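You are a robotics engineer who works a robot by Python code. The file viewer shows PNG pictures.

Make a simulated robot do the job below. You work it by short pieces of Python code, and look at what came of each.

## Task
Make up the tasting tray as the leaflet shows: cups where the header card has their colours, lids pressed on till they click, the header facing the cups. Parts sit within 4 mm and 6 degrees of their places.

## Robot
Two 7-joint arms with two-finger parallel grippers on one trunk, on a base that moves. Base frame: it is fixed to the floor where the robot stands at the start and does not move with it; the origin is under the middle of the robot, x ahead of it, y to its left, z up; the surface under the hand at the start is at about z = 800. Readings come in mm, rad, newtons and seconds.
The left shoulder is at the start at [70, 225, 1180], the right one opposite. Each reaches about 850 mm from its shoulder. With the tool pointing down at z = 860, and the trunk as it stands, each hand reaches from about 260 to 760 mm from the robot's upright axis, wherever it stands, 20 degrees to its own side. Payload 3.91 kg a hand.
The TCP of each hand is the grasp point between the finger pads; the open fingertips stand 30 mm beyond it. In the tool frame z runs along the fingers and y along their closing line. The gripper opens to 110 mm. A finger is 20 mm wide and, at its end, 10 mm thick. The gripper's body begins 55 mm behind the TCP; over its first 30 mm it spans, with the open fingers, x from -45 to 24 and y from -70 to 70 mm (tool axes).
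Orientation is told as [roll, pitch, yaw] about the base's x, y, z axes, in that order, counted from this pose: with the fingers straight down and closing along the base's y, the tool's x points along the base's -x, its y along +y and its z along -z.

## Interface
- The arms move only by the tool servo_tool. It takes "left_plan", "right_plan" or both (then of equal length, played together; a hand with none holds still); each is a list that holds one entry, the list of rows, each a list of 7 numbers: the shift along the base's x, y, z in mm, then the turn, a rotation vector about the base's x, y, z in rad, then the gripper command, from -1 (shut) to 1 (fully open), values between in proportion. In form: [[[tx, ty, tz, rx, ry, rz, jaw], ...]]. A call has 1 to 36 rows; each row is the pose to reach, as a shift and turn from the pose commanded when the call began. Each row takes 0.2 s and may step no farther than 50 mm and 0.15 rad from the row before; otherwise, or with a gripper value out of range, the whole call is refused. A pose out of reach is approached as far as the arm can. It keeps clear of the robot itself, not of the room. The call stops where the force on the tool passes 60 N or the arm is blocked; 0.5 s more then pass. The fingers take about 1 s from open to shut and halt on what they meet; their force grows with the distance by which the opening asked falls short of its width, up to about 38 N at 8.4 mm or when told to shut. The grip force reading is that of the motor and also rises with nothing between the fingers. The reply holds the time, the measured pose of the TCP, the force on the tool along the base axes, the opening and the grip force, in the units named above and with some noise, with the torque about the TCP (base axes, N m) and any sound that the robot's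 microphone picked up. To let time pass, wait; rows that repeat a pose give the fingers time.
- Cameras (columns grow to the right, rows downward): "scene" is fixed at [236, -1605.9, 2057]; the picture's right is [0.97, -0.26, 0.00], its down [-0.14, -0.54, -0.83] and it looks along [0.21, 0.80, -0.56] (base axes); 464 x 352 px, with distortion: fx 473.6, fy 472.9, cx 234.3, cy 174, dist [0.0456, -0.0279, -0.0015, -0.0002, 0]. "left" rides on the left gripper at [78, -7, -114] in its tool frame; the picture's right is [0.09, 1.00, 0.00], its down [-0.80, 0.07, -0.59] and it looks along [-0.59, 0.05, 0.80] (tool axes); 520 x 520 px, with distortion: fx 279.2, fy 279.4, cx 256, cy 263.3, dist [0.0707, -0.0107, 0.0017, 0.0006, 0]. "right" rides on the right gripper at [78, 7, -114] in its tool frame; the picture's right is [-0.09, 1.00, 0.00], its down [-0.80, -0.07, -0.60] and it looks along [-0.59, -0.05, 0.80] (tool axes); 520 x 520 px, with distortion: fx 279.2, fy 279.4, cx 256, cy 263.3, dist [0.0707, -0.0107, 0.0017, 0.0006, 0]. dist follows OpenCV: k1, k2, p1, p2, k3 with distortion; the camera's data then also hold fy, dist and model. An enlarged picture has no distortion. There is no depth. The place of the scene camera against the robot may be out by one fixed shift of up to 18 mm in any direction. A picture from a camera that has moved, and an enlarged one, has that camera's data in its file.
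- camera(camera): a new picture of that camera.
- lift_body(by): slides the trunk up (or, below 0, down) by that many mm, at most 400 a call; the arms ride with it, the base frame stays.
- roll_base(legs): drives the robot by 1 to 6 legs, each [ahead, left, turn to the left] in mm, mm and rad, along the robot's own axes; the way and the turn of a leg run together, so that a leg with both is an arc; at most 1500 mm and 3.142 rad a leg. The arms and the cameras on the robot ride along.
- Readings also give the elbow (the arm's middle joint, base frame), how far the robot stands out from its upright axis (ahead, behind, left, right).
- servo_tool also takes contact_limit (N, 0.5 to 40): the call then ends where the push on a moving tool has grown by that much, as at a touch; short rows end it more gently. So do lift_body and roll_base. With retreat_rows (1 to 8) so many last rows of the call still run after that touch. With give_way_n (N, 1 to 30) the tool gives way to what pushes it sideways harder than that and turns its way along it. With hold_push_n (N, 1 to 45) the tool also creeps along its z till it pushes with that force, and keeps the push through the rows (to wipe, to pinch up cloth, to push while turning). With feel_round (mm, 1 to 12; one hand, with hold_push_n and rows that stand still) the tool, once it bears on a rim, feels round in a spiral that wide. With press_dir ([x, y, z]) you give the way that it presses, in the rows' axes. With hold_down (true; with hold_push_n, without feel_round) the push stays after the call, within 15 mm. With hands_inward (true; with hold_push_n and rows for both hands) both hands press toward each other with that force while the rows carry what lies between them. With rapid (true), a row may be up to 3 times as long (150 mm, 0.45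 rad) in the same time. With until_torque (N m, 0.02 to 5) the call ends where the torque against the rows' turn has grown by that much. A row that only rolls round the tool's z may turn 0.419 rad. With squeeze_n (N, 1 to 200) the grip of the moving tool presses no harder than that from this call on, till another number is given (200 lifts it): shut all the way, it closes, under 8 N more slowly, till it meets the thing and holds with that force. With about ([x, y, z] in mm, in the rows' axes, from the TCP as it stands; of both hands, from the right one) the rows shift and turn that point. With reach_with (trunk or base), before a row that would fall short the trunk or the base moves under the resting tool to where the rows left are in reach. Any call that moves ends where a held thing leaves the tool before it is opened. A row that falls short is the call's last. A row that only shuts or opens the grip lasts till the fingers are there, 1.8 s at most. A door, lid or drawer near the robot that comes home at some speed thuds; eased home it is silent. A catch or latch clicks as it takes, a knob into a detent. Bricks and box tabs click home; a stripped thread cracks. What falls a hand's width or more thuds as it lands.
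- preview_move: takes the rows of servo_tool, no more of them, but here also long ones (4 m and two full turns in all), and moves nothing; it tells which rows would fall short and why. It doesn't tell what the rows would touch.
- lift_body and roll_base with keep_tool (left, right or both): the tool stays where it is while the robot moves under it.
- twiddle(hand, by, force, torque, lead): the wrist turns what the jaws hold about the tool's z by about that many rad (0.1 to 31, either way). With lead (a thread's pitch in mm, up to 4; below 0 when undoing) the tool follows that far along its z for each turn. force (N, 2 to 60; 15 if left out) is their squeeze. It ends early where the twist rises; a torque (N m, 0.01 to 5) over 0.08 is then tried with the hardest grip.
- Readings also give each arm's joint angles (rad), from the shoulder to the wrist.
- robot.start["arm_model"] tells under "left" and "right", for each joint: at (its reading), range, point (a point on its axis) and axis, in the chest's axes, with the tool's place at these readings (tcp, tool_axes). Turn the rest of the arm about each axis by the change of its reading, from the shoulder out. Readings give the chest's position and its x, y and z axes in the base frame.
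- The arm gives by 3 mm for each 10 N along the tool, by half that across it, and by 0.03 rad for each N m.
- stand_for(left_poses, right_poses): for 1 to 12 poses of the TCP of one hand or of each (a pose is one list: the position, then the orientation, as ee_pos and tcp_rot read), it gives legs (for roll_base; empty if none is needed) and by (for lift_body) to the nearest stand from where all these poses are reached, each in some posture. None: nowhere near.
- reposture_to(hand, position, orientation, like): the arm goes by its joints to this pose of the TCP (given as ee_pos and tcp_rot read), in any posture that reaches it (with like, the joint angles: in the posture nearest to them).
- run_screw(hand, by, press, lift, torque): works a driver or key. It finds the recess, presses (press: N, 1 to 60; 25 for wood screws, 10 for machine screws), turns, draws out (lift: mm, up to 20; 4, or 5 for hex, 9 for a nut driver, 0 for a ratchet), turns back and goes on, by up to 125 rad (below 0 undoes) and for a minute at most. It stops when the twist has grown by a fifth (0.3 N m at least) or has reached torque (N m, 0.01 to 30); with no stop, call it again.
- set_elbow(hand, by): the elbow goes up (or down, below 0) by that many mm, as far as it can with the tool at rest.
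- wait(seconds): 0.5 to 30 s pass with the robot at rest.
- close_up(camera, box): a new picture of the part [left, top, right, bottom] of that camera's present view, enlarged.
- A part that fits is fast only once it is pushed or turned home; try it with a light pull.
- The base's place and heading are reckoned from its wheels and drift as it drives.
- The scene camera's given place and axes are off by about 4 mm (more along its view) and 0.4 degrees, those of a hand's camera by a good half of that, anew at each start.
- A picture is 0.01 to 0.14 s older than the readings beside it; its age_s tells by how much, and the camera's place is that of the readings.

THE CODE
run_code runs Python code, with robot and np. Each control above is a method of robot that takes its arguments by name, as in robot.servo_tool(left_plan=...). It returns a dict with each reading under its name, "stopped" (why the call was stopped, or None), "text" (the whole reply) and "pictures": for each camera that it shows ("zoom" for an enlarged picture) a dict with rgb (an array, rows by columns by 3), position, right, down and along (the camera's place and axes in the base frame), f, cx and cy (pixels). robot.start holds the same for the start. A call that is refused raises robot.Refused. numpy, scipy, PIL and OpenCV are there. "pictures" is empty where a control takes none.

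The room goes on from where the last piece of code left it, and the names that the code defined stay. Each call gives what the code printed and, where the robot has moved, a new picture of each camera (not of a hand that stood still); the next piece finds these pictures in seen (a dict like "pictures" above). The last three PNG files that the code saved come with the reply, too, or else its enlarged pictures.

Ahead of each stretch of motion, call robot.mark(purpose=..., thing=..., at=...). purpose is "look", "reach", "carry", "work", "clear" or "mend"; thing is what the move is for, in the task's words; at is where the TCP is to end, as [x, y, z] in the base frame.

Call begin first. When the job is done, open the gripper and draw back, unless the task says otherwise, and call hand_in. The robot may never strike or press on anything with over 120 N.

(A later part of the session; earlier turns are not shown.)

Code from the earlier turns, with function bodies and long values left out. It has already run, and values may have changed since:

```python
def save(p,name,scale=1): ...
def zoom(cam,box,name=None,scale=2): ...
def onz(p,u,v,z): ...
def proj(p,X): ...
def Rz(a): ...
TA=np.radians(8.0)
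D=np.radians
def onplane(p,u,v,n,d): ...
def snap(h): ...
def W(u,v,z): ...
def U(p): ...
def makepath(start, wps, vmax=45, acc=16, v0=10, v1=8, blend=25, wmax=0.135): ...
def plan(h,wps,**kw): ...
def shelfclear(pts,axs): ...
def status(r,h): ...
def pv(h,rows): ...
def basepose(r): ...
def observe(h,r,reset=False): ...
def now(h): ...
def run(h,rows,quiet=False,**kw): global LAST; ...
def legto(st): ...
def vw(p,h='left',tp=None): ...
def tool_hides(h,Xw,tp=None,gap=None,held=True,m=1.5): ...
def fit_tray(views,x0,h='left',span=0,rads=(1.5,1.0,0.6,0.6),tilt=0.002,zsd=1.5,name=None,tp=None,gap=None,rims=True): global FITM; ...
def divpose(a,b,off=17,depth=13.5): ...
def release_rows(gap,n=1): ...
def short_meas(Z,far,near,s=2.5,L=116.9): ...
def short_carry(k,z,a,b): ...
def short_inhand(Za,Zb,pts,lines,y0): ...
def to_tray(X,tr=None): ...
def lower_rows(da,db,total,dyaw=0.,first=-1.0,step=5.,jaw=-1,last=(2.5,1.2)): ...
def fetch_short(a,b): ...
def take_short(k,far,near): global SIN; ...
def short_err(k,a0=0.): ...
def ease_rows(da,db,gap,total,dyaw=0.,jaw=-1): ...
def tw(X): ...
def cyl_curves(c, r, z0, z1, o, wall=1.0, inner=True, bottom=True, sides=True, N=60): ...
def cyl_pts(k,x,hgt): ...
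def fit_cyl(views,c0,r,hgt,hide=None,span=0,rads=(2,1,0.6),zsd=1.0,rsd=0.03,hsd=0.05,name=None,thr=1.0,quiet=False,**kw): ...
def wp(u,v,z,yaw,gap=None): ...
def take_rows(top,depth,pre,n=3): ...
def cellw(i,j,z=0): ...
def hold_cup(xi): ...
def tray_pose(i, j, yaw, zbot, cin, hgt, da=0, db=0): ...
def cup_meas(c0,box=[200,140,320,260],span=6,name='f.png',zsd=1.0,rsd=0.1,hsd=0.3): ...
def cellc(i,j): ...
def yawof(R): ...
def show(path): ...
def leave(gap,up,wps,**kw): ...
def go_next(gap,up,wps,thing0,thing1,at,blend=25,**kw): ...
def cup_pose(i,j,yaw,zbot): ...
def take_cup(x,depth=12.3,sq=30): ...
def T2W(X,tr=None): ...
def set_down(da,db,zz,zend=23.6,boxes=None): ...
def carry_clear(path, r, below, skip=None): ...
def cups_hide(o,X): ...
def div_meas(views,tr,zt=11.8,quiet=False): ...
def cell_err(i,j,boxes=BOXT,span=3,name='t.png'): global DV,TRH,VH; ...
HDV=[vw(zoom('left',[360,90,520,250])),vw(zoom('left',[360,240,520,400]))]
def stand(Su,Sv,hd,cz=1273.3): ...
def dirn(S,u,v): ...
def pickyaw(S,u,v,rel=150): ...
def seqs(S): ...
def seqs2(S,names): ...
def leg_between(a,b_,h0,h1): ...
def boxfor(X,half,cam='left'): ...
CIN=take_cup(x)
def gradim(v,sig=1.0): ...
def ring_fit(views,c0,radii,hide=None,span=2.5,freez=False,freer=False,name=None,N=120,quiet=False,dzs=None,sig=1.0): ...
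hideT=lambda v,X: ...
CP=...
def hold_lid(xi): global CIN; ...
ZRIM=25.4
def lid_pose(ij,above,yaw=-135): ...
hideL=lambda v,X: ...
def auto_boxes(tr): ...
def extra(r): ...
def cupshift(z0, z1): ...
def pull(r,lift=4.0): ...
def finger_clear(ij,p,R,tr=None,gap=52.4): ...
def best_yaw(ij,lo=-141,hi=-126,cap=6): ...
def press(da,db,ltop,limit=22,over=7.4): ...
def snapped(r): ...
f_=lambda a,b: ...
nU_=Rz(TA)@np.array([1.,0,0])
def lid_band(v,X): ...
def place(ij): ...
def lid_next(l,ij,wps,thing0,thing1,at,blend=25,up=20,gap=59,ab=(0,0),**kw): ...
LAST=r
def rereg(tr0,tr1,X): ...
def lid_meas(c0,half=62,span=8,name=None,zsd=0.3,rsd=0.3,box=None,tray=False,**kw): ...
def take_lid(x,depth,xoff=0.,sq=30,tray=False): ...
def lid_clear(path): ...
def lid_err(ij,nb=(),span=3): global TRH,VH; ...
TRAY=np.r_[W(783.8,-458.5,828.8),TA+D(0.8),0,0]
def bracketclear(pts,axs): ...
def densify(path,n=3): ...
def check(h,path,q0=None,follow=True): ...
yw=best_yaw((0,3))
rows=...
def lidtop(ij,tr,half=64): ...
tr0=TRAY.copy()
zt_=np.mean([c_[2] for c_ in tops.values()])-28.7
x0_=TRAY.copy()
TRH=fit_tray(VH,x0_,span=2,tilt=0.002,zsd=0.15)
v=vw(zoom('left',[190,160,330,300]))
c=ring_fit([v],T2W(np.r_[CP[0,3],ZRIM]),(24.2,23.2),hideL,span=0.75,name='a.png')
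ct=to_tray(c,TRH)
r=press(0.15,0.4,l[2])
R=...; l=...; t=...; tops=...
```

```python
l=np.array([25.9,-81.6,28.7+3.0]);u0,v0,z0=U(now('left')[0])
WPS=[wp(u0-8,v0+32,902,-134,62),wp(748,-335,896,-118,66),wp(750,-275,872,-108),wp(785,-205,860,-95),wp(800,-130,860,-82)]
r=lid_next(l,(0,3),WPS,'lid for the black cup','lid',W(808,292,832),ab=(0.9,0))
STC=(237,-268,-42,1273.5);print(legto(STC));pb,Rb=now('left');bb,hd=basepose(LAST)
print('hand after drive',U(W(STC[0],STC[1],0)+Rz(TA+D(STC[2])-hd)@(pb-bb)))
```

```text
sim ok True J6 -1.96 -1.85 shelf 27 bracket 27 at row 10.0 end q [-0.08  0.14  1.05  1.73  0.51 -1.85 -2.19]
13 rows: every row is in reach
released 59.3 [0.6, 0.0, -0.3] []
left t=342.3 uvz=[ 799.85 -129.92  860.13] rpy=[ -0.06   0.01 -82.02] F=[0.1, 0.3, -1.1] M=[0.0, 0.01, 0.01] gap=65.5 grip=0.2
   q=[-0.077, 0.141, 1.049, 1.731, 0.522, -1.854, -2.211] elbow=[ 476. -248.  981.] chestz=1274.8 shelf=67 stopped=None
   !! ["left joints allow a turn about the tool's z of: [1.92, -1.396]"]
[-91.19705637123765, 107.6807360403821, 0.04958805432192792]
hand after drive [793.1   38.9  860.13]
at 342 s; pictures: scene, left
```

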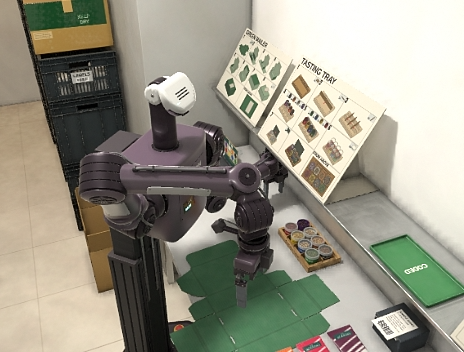

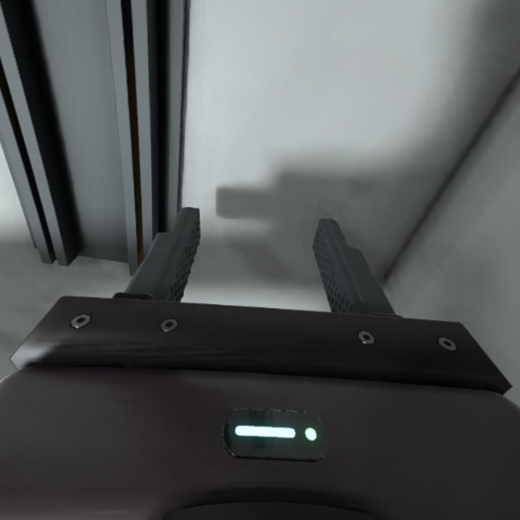

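```python
TRAY_D=TRAY.copy();RACKV=[vw(zoom('left',[20,120,200,300])),vw(snap('left'))]
SCD=zoom('scene',[272,205,350,274],'s.png',2)
robot.mark(purpose='reach',thing='lid',at=[float(k) for k in W(808,292,832)])
r=robot.roll_base(legs=[legto(STC)]);LAST=r
observe('left',r,True);status(r,'left');bb,hd=basepose(r);print(U(bb),np.degrees(hd-TA))
save(snap('left'),'l.png',2)
```

```text
left t=344.2 uvz=[795.15  37.73 858.98] rpy=[ -0.05   0.11 -79.19] F=[-0.4, 0.5, 0.7] M=[0.02, -0.01, 0.0] gap=65.5 grip=0.0
   q=[-0.08, 0.141, 1.044, 1.733, 0.525, -1.85, -2.203] elbow=[476. -95. 980.] chestz=1274.1 shelf=68 stopped=None
[ 239.22 -269.52    0.  ] -42.09098881028398
at 344 s; pictures: scene, right, left, s.png, l.png
```

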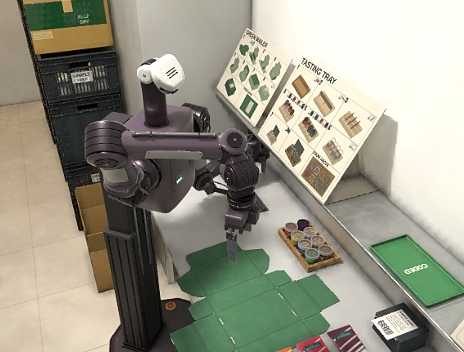

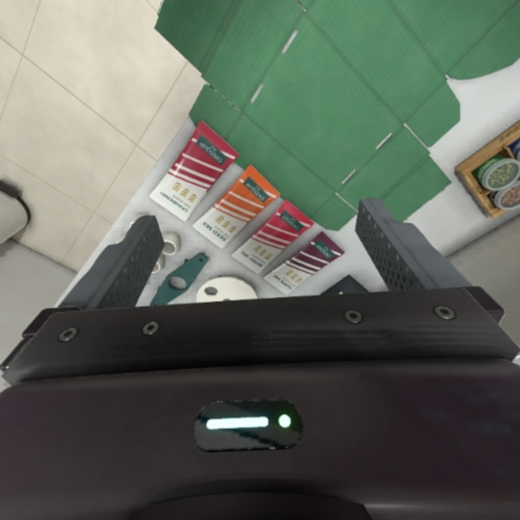

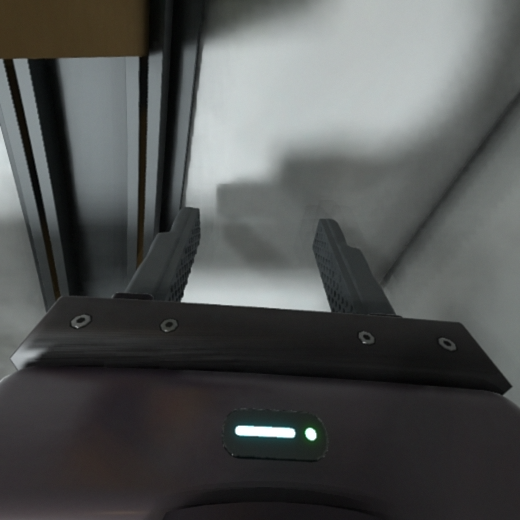

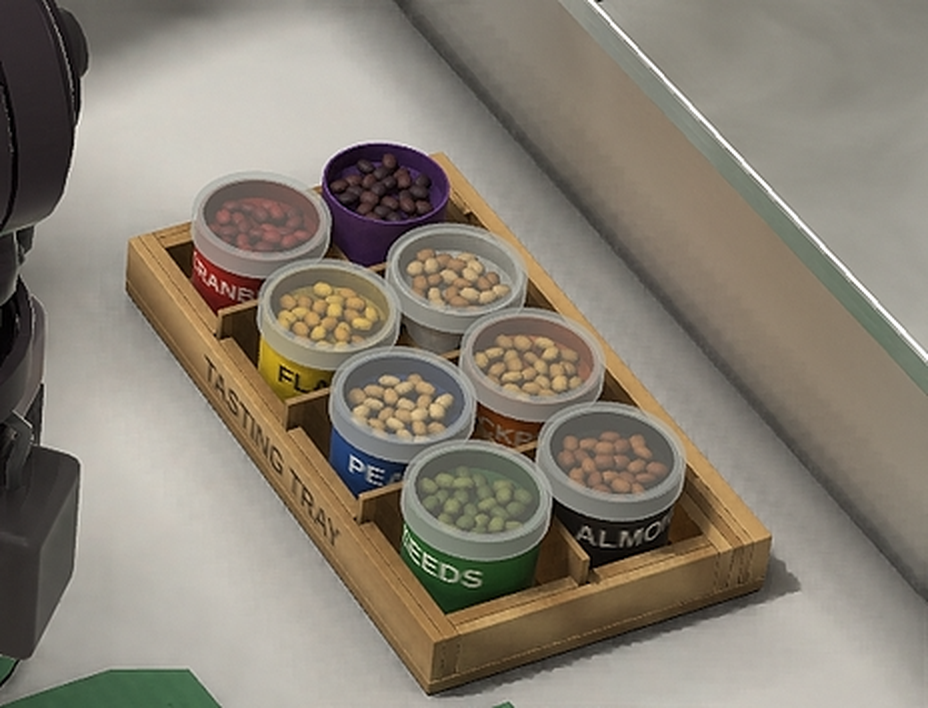

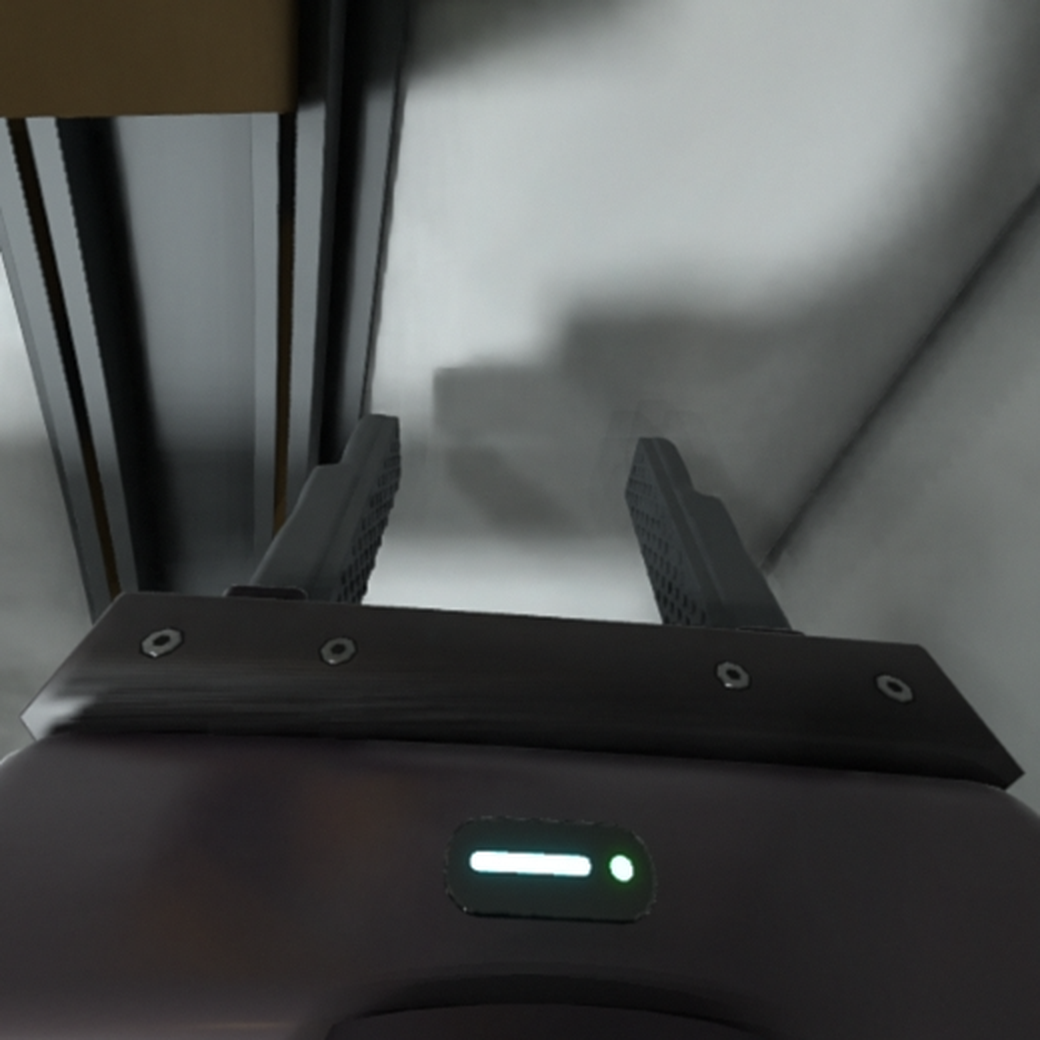

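```python
zh_=vw(zoom('left',[90,10,210,130],'a.png',2));HDV.append(zh_)
lv=vw(snap('left'))
for nm,px_,z_ in (('hdr corner',(147,56),817),('groove',(143.5,100),817),('groove2',(140,240),817),('rack rear edge',(197,80),803),('rack rear edge2',(187,190),803),('wall',(500,112),801),('wall2',(395,270),801)):
    print(nm,U(onz(lv,*px_,z_)).round(1))
ug=U(onz(lv,143.5,100,817))[0]
for px_ in ((140,56),(70,58),(5,58)): print('hdr edge',U(onplane(lv,*px_,nU_,ug+1.5)).round(1))
lv0=RACKV[1]
for nm,px_,z_ in (('before: groove',(131,100),817),('rear edge',(185,100),803),('wall',(500,97),801),('wall2',(395,262),801)):
    print(nm,U(onz(lv0,*px_,z_)).round(1))
def hand_clear(path):
    # gripper body and camera housing against header, back wall and side wall
    body=np.array([[x_,y_,-58] for x_ in(-26,0,25) for y_ in(-54,-27,0,27,54)]+[[-46,y_,-60] for y_ in(-20,20)]);cam=np.array([[x_,y_,z_] for x_,z_ in((64,-116),(88,-100),(104,-120)) for y_ in(-25,-10,6)])
    dh=[];dw=[];ds=[]
    for p,R,j in densify(path):
        Q=np.array([U(p+R@q) for q in np.r_[body,cam]]);dw.append(911-Q[:,0].max());ds.append(365-Q[:,1].max())
        dh.append(np.linalg.norm(np.maximum(np.maximum([727,102,800]-Q,Q-[733,267,936]),0),axis=1).min())
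    print('header %.0f back wall %.0f side wall %.0f'%(min(dh),min(dw),min(ds)))
rows,path=plan('left',[wp(812,110,862,-58),wp(812,225,862,-28),wp(809,272,858,-21),wp(808,287,848,-20)],blend=25,vmax=40,v1=6)
check('left',path);show(path);hand_clear(path);pv('left',rows)
```

```text
hdr corner [727.   98.7 817. ]
groove [726.   81.7 817. ]
groove2 [726.8   2.  817. ]
rack rear edge [746.7  95.1 803. ]
rack rear edge2 [749.   37.5 803. ]
wall [900.6 122.6 801. ]
wall2 [908.9  17.  801. ]
hdr edge [727.5  99.  827.8]
hdr edge [727.5  98.9 881. ]
hdr edge [727.5  99.  903.7]
before: groove [727.  -84.3 817. ]
rear edge [748.9 -80.4 803. ]
wall [905.1 -44.7 801. ]
wall2 [ 909.5 -150.3  801. ]
sim ok True J6 -1.85 -1.54 shelf 57 bracket 190 at row 0.5 end q [ 0.06  0.75  1.51  0.8   0.65 -1.54 -1.79]
(797 44 859|-77|66) (801 61 860|-72|66) (807 88 861|-65|66) (811 115 862|-57|66) (812 144 862|-49|66) (812 174 862|-41|66) (812 203 862|-34|66) (811 236 861|-27|66) (809 267 856|-22|66) (808 282 851|-20|66) (808 287 848|-20|66)
header 18 back wall 40 side wall 19
11 rows: every row is in reach
at 344 s; pictures: scene, a.png
```

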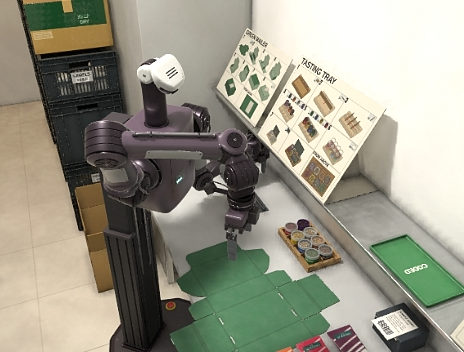

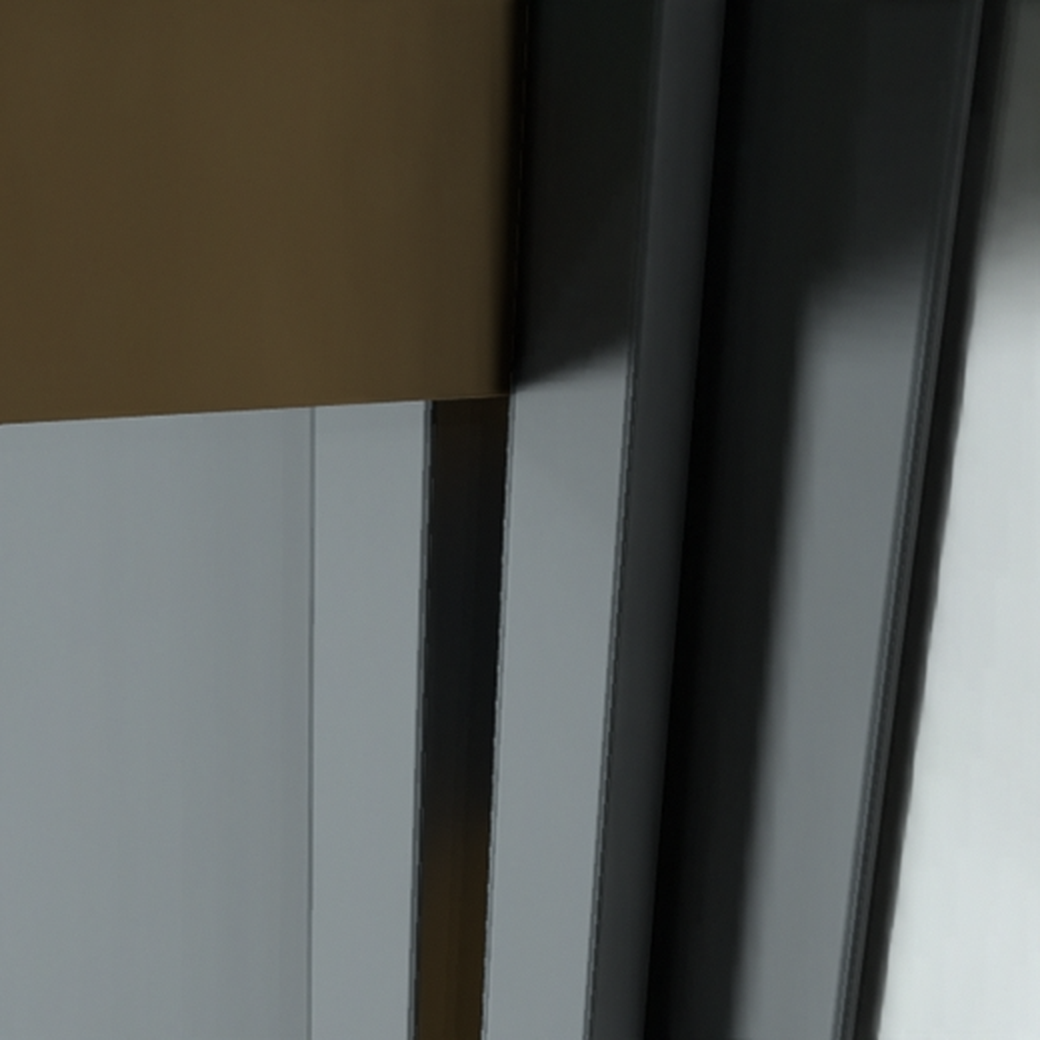

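```python
r=run('left',rows)
x=lid_meas(W(807,290.5,810.3),box=[190,130,330,270],span=8,name='f.png',zsd=3,rsd=0.01)
save(snap('left'),'l.png',2)
```

```text
left t=347.5 uvz=[806.83 287.21 848.22] rpy=[  0.06   0.02 -20.13] F=[0.3, -0.9, -0.1] M=[0.01, -0.04, 0.0] gap=65.5 grip=0.2
   q=[0.037, 0.731, 1.534, 0.826, 0.597, -1.55, -1.763] elbow=[ 598.    7. 1064.] chestz=1274.2 shelf=59 stopped=None
   !! ["left joints allow a turn about the tool's z of: [3.142, -5.76]"]
cyl [805.67 294.21 810.05] r 26.20 h 8.96 n 75 inl 0.96 med 0.03
   in tool [ 3.49  6.14 38.18]
at 348 s; pictures: scene, left, f.png, l.png
```

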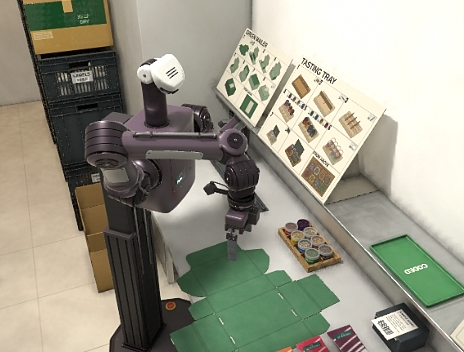

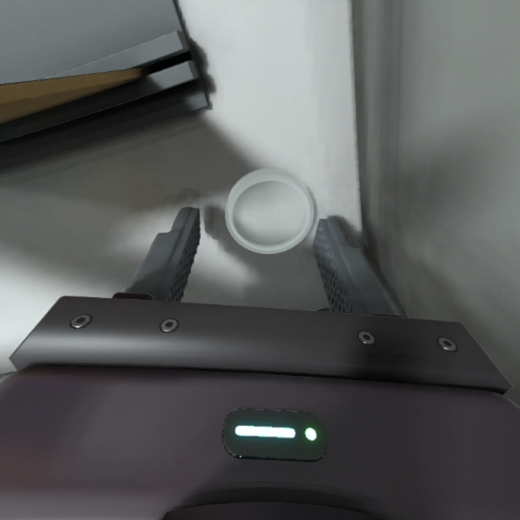

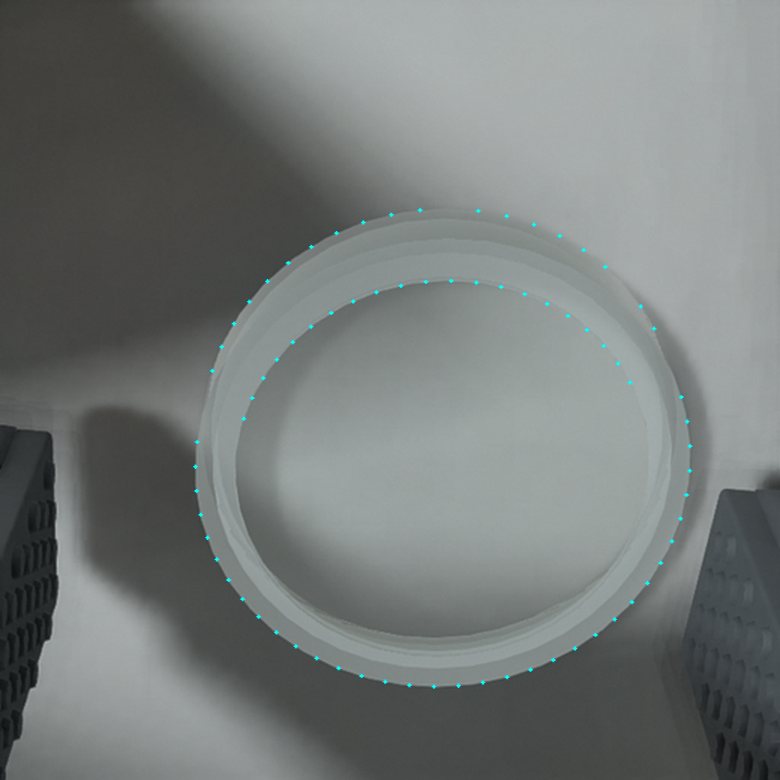

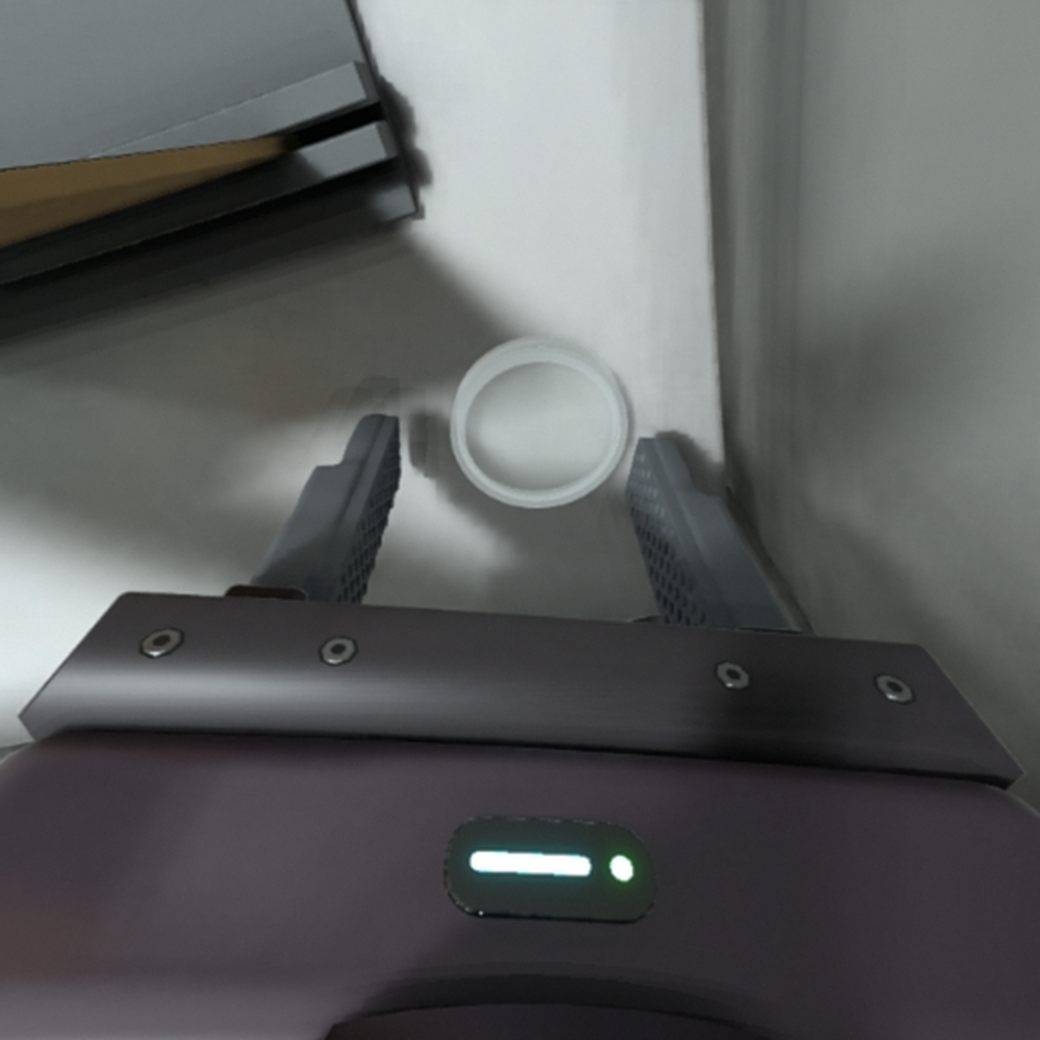

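```python
lv=vw(snap('left'));print('table edge',U(onz(lv,352,20,801)).round(1),U(onz(lv,359,190,801)).round(1),'rack end',U(onz(lv,208,106,803)).round(1))
HDV.append(vw(zoom('left',[0,10,160,170])))
xi=take_lid(x,7.3,xoff=-0.8)
yw=best_yaw((0,0));ph,Rh=lid_pose((0,0),9,yw);uh,vh,zh=U(ph);u0,v0,z0=U(now('left')[0])
rows,path=plan('left',[(W(u0,v0-1,z0+20),now('left')[1]),wp(u0+3,v0-30,861,-23),wp(812,200,862,-31),wp(811,90,860,-52),wp(795,-160,856,-92),wp(752,-255,870,-110),wp(742,-302,899,-120),wp(uh-22,vh+22,899,yw+4),(ph,Rh)],blend=20,acc=10,vmax=42,v0=7,v1=6)
check('left',path);show(path);lid_clear(path);hand_clear(path);ok=pv('left',rows)
```

```text
table edge [730.7 347.5 801. ] [806.7 348.3 801. ] rack end [743.5 278.4 803. ]
down [-0.1, 0.0, 0.9] None [804.88 294.24 832.53]
gap 51.8 grip 29.6 F [0.6, -0.4, -0.2] None
cyl [804.46 294.24 810.18] r 26.20 h 8.98 n 64 inl 0.95 med 0.03
   in tool [ 0.49 -0.12 22.12]
yaw -135.0 {'white': 3.1, 'red': 3.0}
sim ok True J6 -1.97 -1.48 shelf 29 bracket 27 at row 16.5 end q [ 0.22  0.13  0.03  1.67  0.35 -1.91 -2.  ]
(805 294 839|-20|0) (806 286 851|-21|0) (808 263 860|-23|0) (810 227 862|-28|0) (812 186 862|-34|0) (812 145 861|-41|0) (811 105 860|-49|0) (809 63 860|-56|0) (807 21 859|-63|0) (804 -20 858|-70|0) (801 -62 858|-76|0) (799 -104 857|-83|0) (796 -146 856|-90|0) (784 -185 860|-97|0) (767 -223 865|-104|0) (752 -260 874|-111|0) (745 -295 894|-119|0) (764 -327 899|-125|0) (784 -350 899|-130|0) (799 -364 897|-132|0) (806 -372 895|-134|0) (810 -376 894|-134|0)
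height over cups {'white': 5.5, 'purple': 9.0, 'red': 5.5}
header 22 back wall 24 side wall 12
22 rows: every row is in reach
at 350 s; pictures: scene, left, f.png
```

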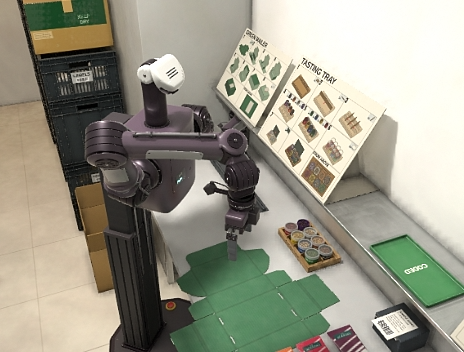

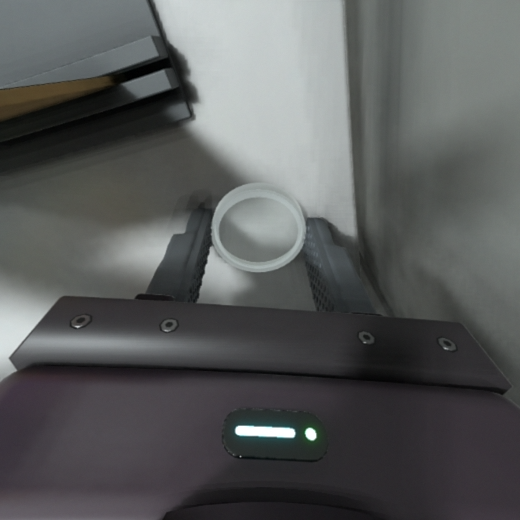

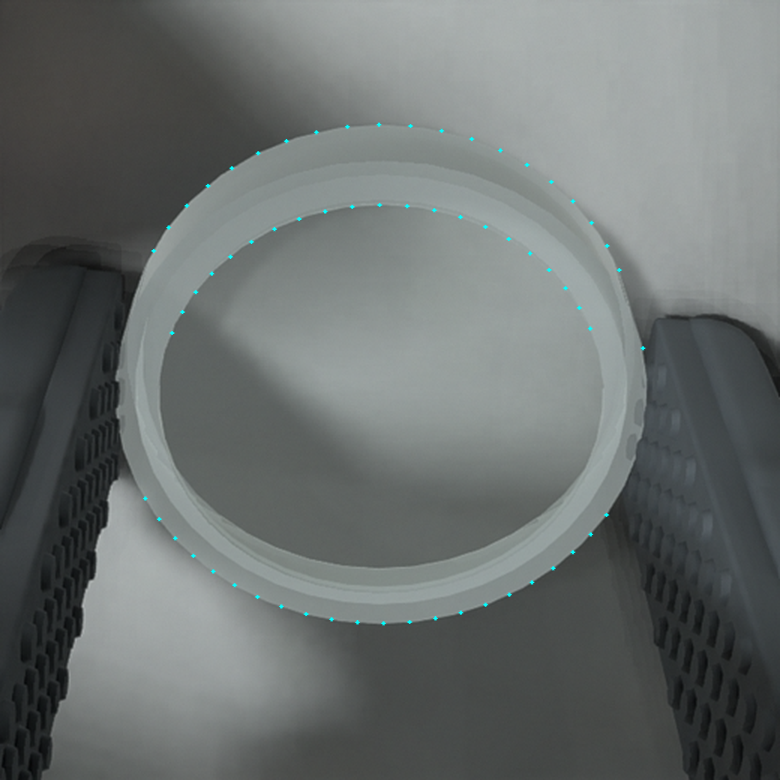

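```python
robot.mark(purpose='carry',thing='lid for the purple cup',at=[float(k) for k in lid_pose((0,0),-5.5,yw)[0]])
r=run('left',rows)
if not r['stopped']:
    ct,l=lid_err((0,0),span=7);print('shift',U(TRH[:3])-U(TRAY_D[:3]))
```

```text
left t=355.4 uvz=[ 810.43 -376.33  894.36] rpy=[  -0.02   -0.06 -134.14] F=[0.0, 0.6, -1.3] M=[0.0, 0.0, 0.0] gap=51.7 grip=29.0
   q=[0.202, 0.113, 0.058, 1.691, 0.314, -1.916, -1.983] elbow=[ 530. -177.  986.] chestz=1274.0 shelf=33 stopped=None
   !! ["left joints allow a turn about the tool's z of: [1.745, -1.222]"]
coarse [ 0.5 -2.   0. ] 1744.0 958.0
tray [ 783.69 -460.73  828.  ] yaw 0.42 tilt [0.14 0.  ] n 430 inl 0.84 med 0.16 sd [0.04 0.07 0.16] 0.03
cyl [ 810.64 -375.86  872.25] r 26.22 h 8.97 n 62 inl 1.00 med 0.02
   in tool [ 0.51 -0.18 22.12]
ring [ 810.55 -378.47  853.61] dr 0.00 n 106 q 1.61
target rim [27.47 82.13] was [28.  82.3]
lid top in tray [27.61 84.74 44.03] skirt above rim 9.7 err direct [-0.14 -2.61] err by map [ 0.39 -2.44]
finger gaps after correction {'white': 2.9, 'red': 2.2}
shift [-0.11 -2.23 -0.8 ]
at 355 s; pictures: scene, left, a.png
```

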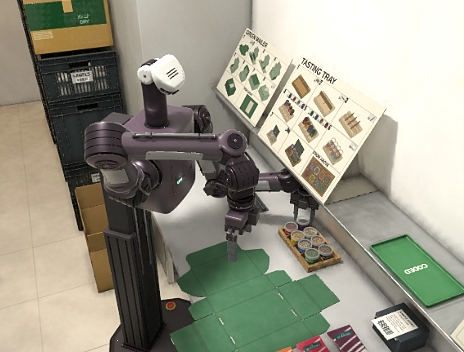

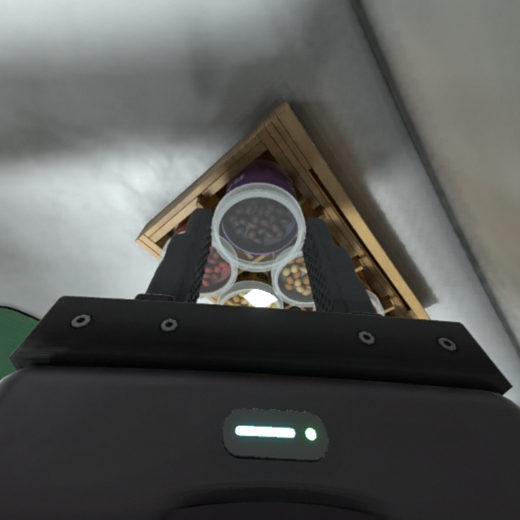

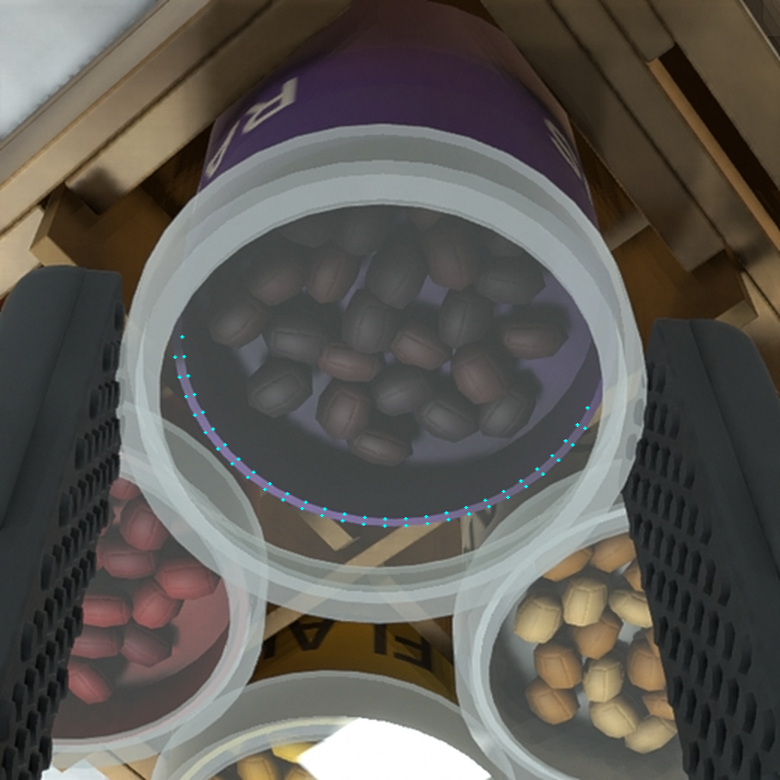

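```python
TRAY=np.r_[TRH[:4],0,0];TRAY[2]=828.5;VBR=-229.
robot.mark(purpose='work',thing='lid for the purple cup',at=[float(k) for k in lid_pose((0,0),-5.5,yw)[0]])
r=press(0.1,-2.1,l[2])
if snapped(r): l=pull(r,lift=4.5)
else: zoom('left',[180,140,340,300],'z.png',2.4)
```

```text
coarse [-0.5  0.5  0. ] 1647.0 1087.0
tray [ 783.18 -460.18  822.55] yaw 0.48 tilt [-0.07 -0.11] n 394 inl 0.88 med 0.13 sd [0.07 0.06 0.44] 0.05
9 rows; F [-1.4, 0.9, 15.1] M [0.17, 0.11, 0.01] gap 51.7 ['heard: snap'] lid top [28.4  81.84 28.47]
coarse [-1.  0.  0.] 1670.0 1097.0
tray [ 782.92 -460.75  829.54] yaw 0.59 tilt [-0.06 -0.18] n 388 inl 0.87 med 0.13 sd [0.08 0.06 0.45] 0.04
F [-0.2, 0.2, -0.6] gap 51.7 lid top [28.87 82.51 32.34] contents shift vs lid (array([0., 0.]), 1.0) []
at 358 s; pictures: scene, left, p.png
```

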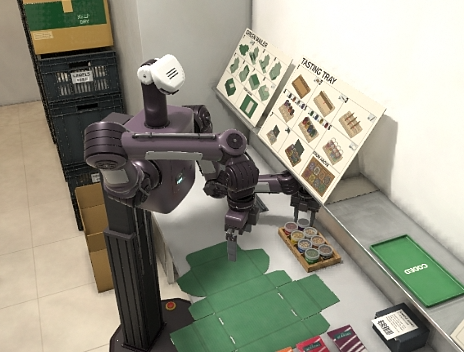

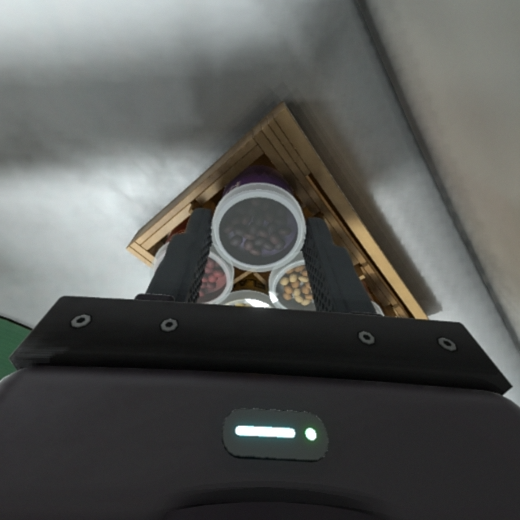

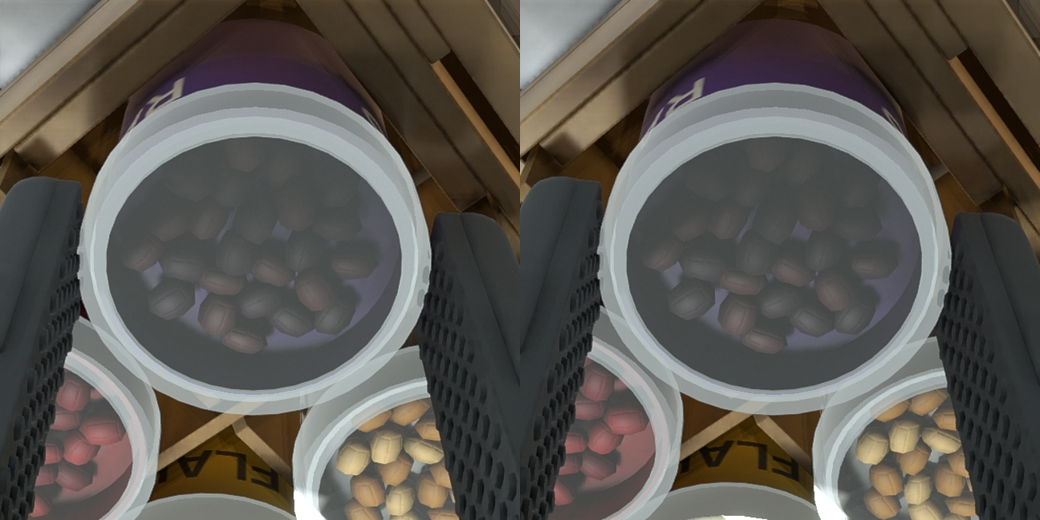

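```python
import inspect
print(now('left'))
```

```text
(array([ 855.39, -261.83,  883.97]), array([[ 0.59,  0.81, -0.  ],
       [ 0.81, -0.59, -0.  ],
       [-0.  , -0.  , -1.  ]]))
at 358 s; pictures: none, as the robot has not moved
```

```python
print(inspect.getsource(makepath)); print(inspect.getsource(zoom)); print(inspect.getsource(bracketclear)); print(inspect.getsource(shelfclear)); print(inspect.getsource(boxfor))
print(type(HDV), len(HDV))
p=robot.camera(camera='scene')['pictures']['scene']
from PIL import Image
Image.fromarray(p['rgb']).resize((1392,1056),Image.LANCZOS).save('sc.png')
print(U(now('left')[0]), l)
print([proj(vw(p),W(726,v,z)) for v in (99,260) for z in (803,937)])
```

```text
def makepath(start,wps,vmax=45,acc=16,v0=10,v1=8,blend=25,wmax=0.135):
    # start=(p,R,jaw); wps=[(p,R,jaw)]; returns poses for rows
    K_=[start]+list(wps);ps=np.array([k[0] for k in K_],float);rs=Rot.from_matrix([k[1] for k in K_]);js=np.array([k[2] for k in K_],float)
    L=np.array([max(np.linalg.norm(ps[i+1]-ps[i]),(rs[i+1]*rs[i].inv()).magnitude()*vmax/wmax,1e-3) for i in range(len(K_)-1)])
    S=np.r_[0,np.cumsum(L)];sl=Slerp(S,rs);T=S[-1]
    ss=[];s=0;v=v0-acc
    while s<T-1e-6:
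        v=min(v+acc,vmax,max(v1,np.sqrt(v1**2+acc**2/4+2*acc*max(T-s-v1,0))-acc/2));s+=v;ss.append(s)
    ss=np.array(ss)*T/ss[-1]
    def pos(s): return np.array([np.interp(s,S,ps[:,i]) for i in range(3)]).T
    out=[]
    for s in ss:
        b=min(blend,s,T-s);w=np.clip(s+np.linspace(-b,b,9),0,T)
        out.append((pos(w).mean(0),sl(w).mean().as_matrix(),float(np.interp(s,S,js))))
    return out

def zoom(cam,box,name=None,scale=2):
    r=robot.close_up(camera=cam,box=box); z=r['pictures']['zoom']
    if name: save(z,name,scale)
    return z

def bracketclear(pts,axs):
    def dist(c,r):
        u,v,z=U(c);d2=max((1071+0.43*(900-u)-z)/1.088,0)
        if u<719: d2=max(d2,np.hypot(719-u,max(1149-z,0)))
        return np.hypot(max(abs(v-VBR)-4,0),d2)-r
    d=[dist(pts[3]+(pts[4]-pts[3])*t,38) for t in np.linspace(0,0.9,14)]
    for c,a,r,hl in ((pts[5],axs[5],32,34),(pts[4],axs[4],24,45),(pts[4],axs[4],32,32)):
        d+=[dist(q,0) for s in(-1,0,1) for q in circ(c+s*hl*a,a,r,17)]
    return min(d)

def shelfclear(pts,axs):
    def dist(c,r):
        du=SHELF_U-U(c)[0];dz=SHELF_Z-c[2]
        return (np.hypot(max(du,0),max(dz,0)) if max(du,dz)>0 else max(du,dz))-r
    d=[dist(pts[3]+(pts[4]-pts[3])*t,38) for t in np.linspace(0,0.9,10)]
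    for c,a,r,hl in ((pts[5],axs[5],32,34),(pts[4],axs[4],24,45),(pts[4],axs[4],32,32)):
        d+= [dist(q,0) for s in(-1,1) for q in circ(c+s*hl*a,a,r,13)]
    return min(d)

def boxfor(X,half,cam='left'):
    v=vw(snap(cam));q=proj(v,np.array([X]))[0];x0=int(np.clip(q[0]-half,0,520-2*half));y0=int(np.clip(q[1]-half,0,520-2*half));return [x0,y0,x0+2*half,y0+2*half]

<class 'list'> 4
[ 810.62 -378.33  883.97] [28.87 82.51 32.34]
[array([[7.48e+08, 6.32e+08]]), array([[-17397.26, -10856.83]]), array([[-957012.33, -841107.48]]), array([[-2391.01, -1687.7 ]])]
at 358 s; pictures: sc.png
```

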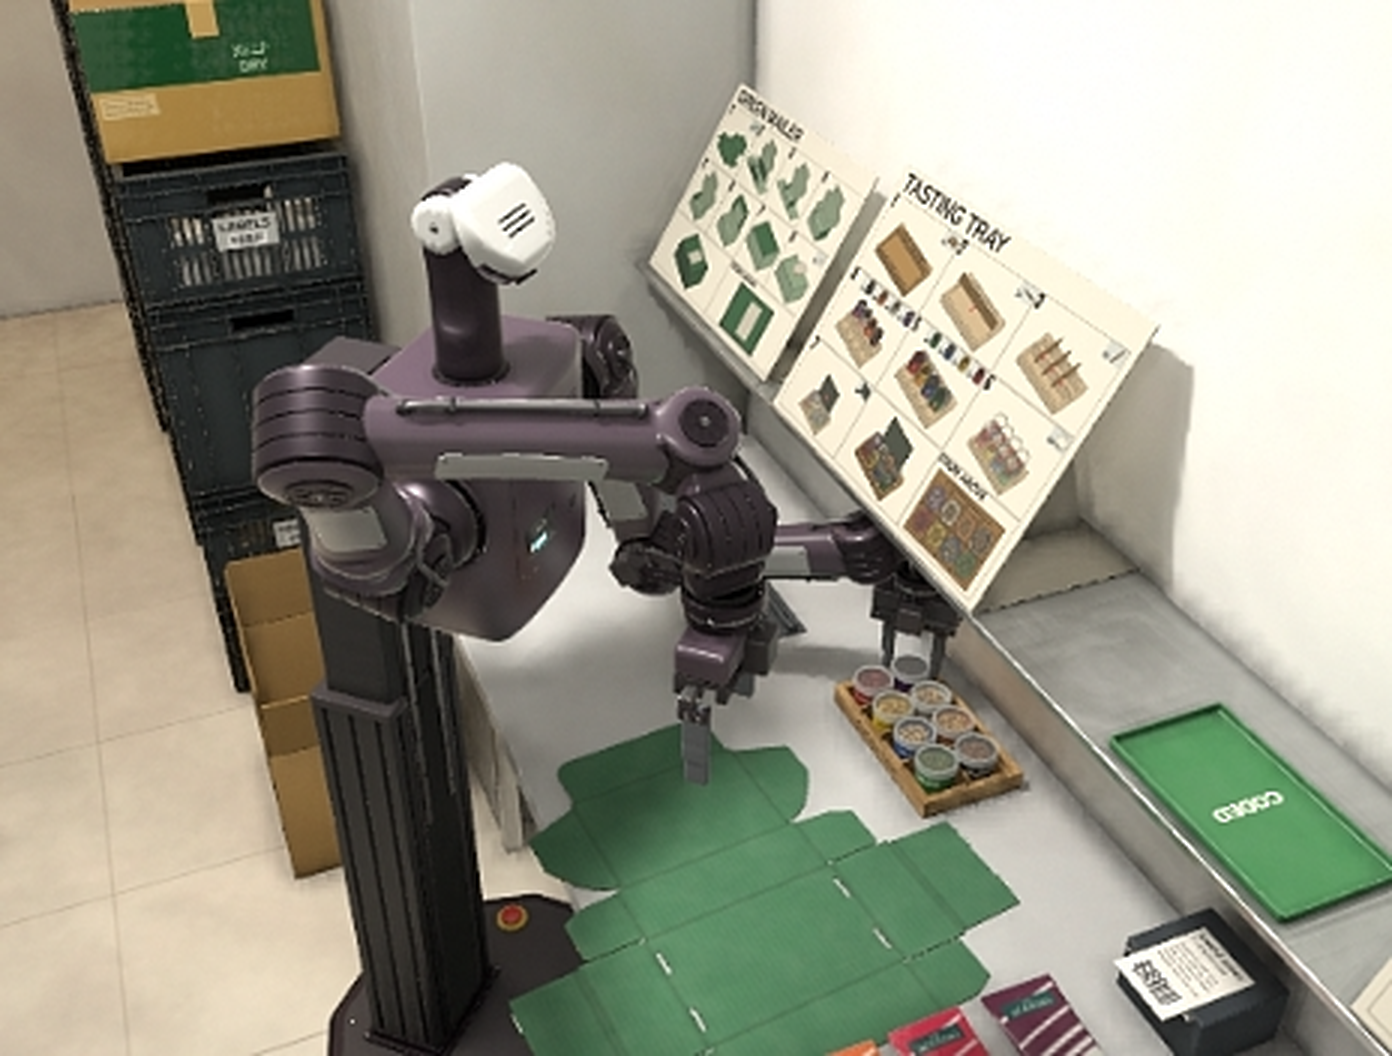

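```python
z=zoom('scene',[255,112,345,202],'leaf.png',2)
print(HDV[0].keys() if isinstance(HDV[0],dict) else type(HDV[0]))
ims=[]
for h in HDV:
    im=h['rgb'] if isinstance(h,dict) else h[0]['rgb']
    print(im.shape)
    ims.append(np.array(Image.fromarray(im).resize((700,700))))
Image.fromarray(np.vstack([np.hstack(ims[:2]),np.hstack(ims[2:4])])).save('hdv.png')
```

```text
dict_keys(['position', 'right', 'down', 'along', 'f', 'cx', 'cy', 'age_s', 'rgb'])
(520, 520, 3)
(520, 520, 3)
(520, 520, 3)
(520, 520, 3)
at 358 s; pictures: leaf.png, hdv.png
```

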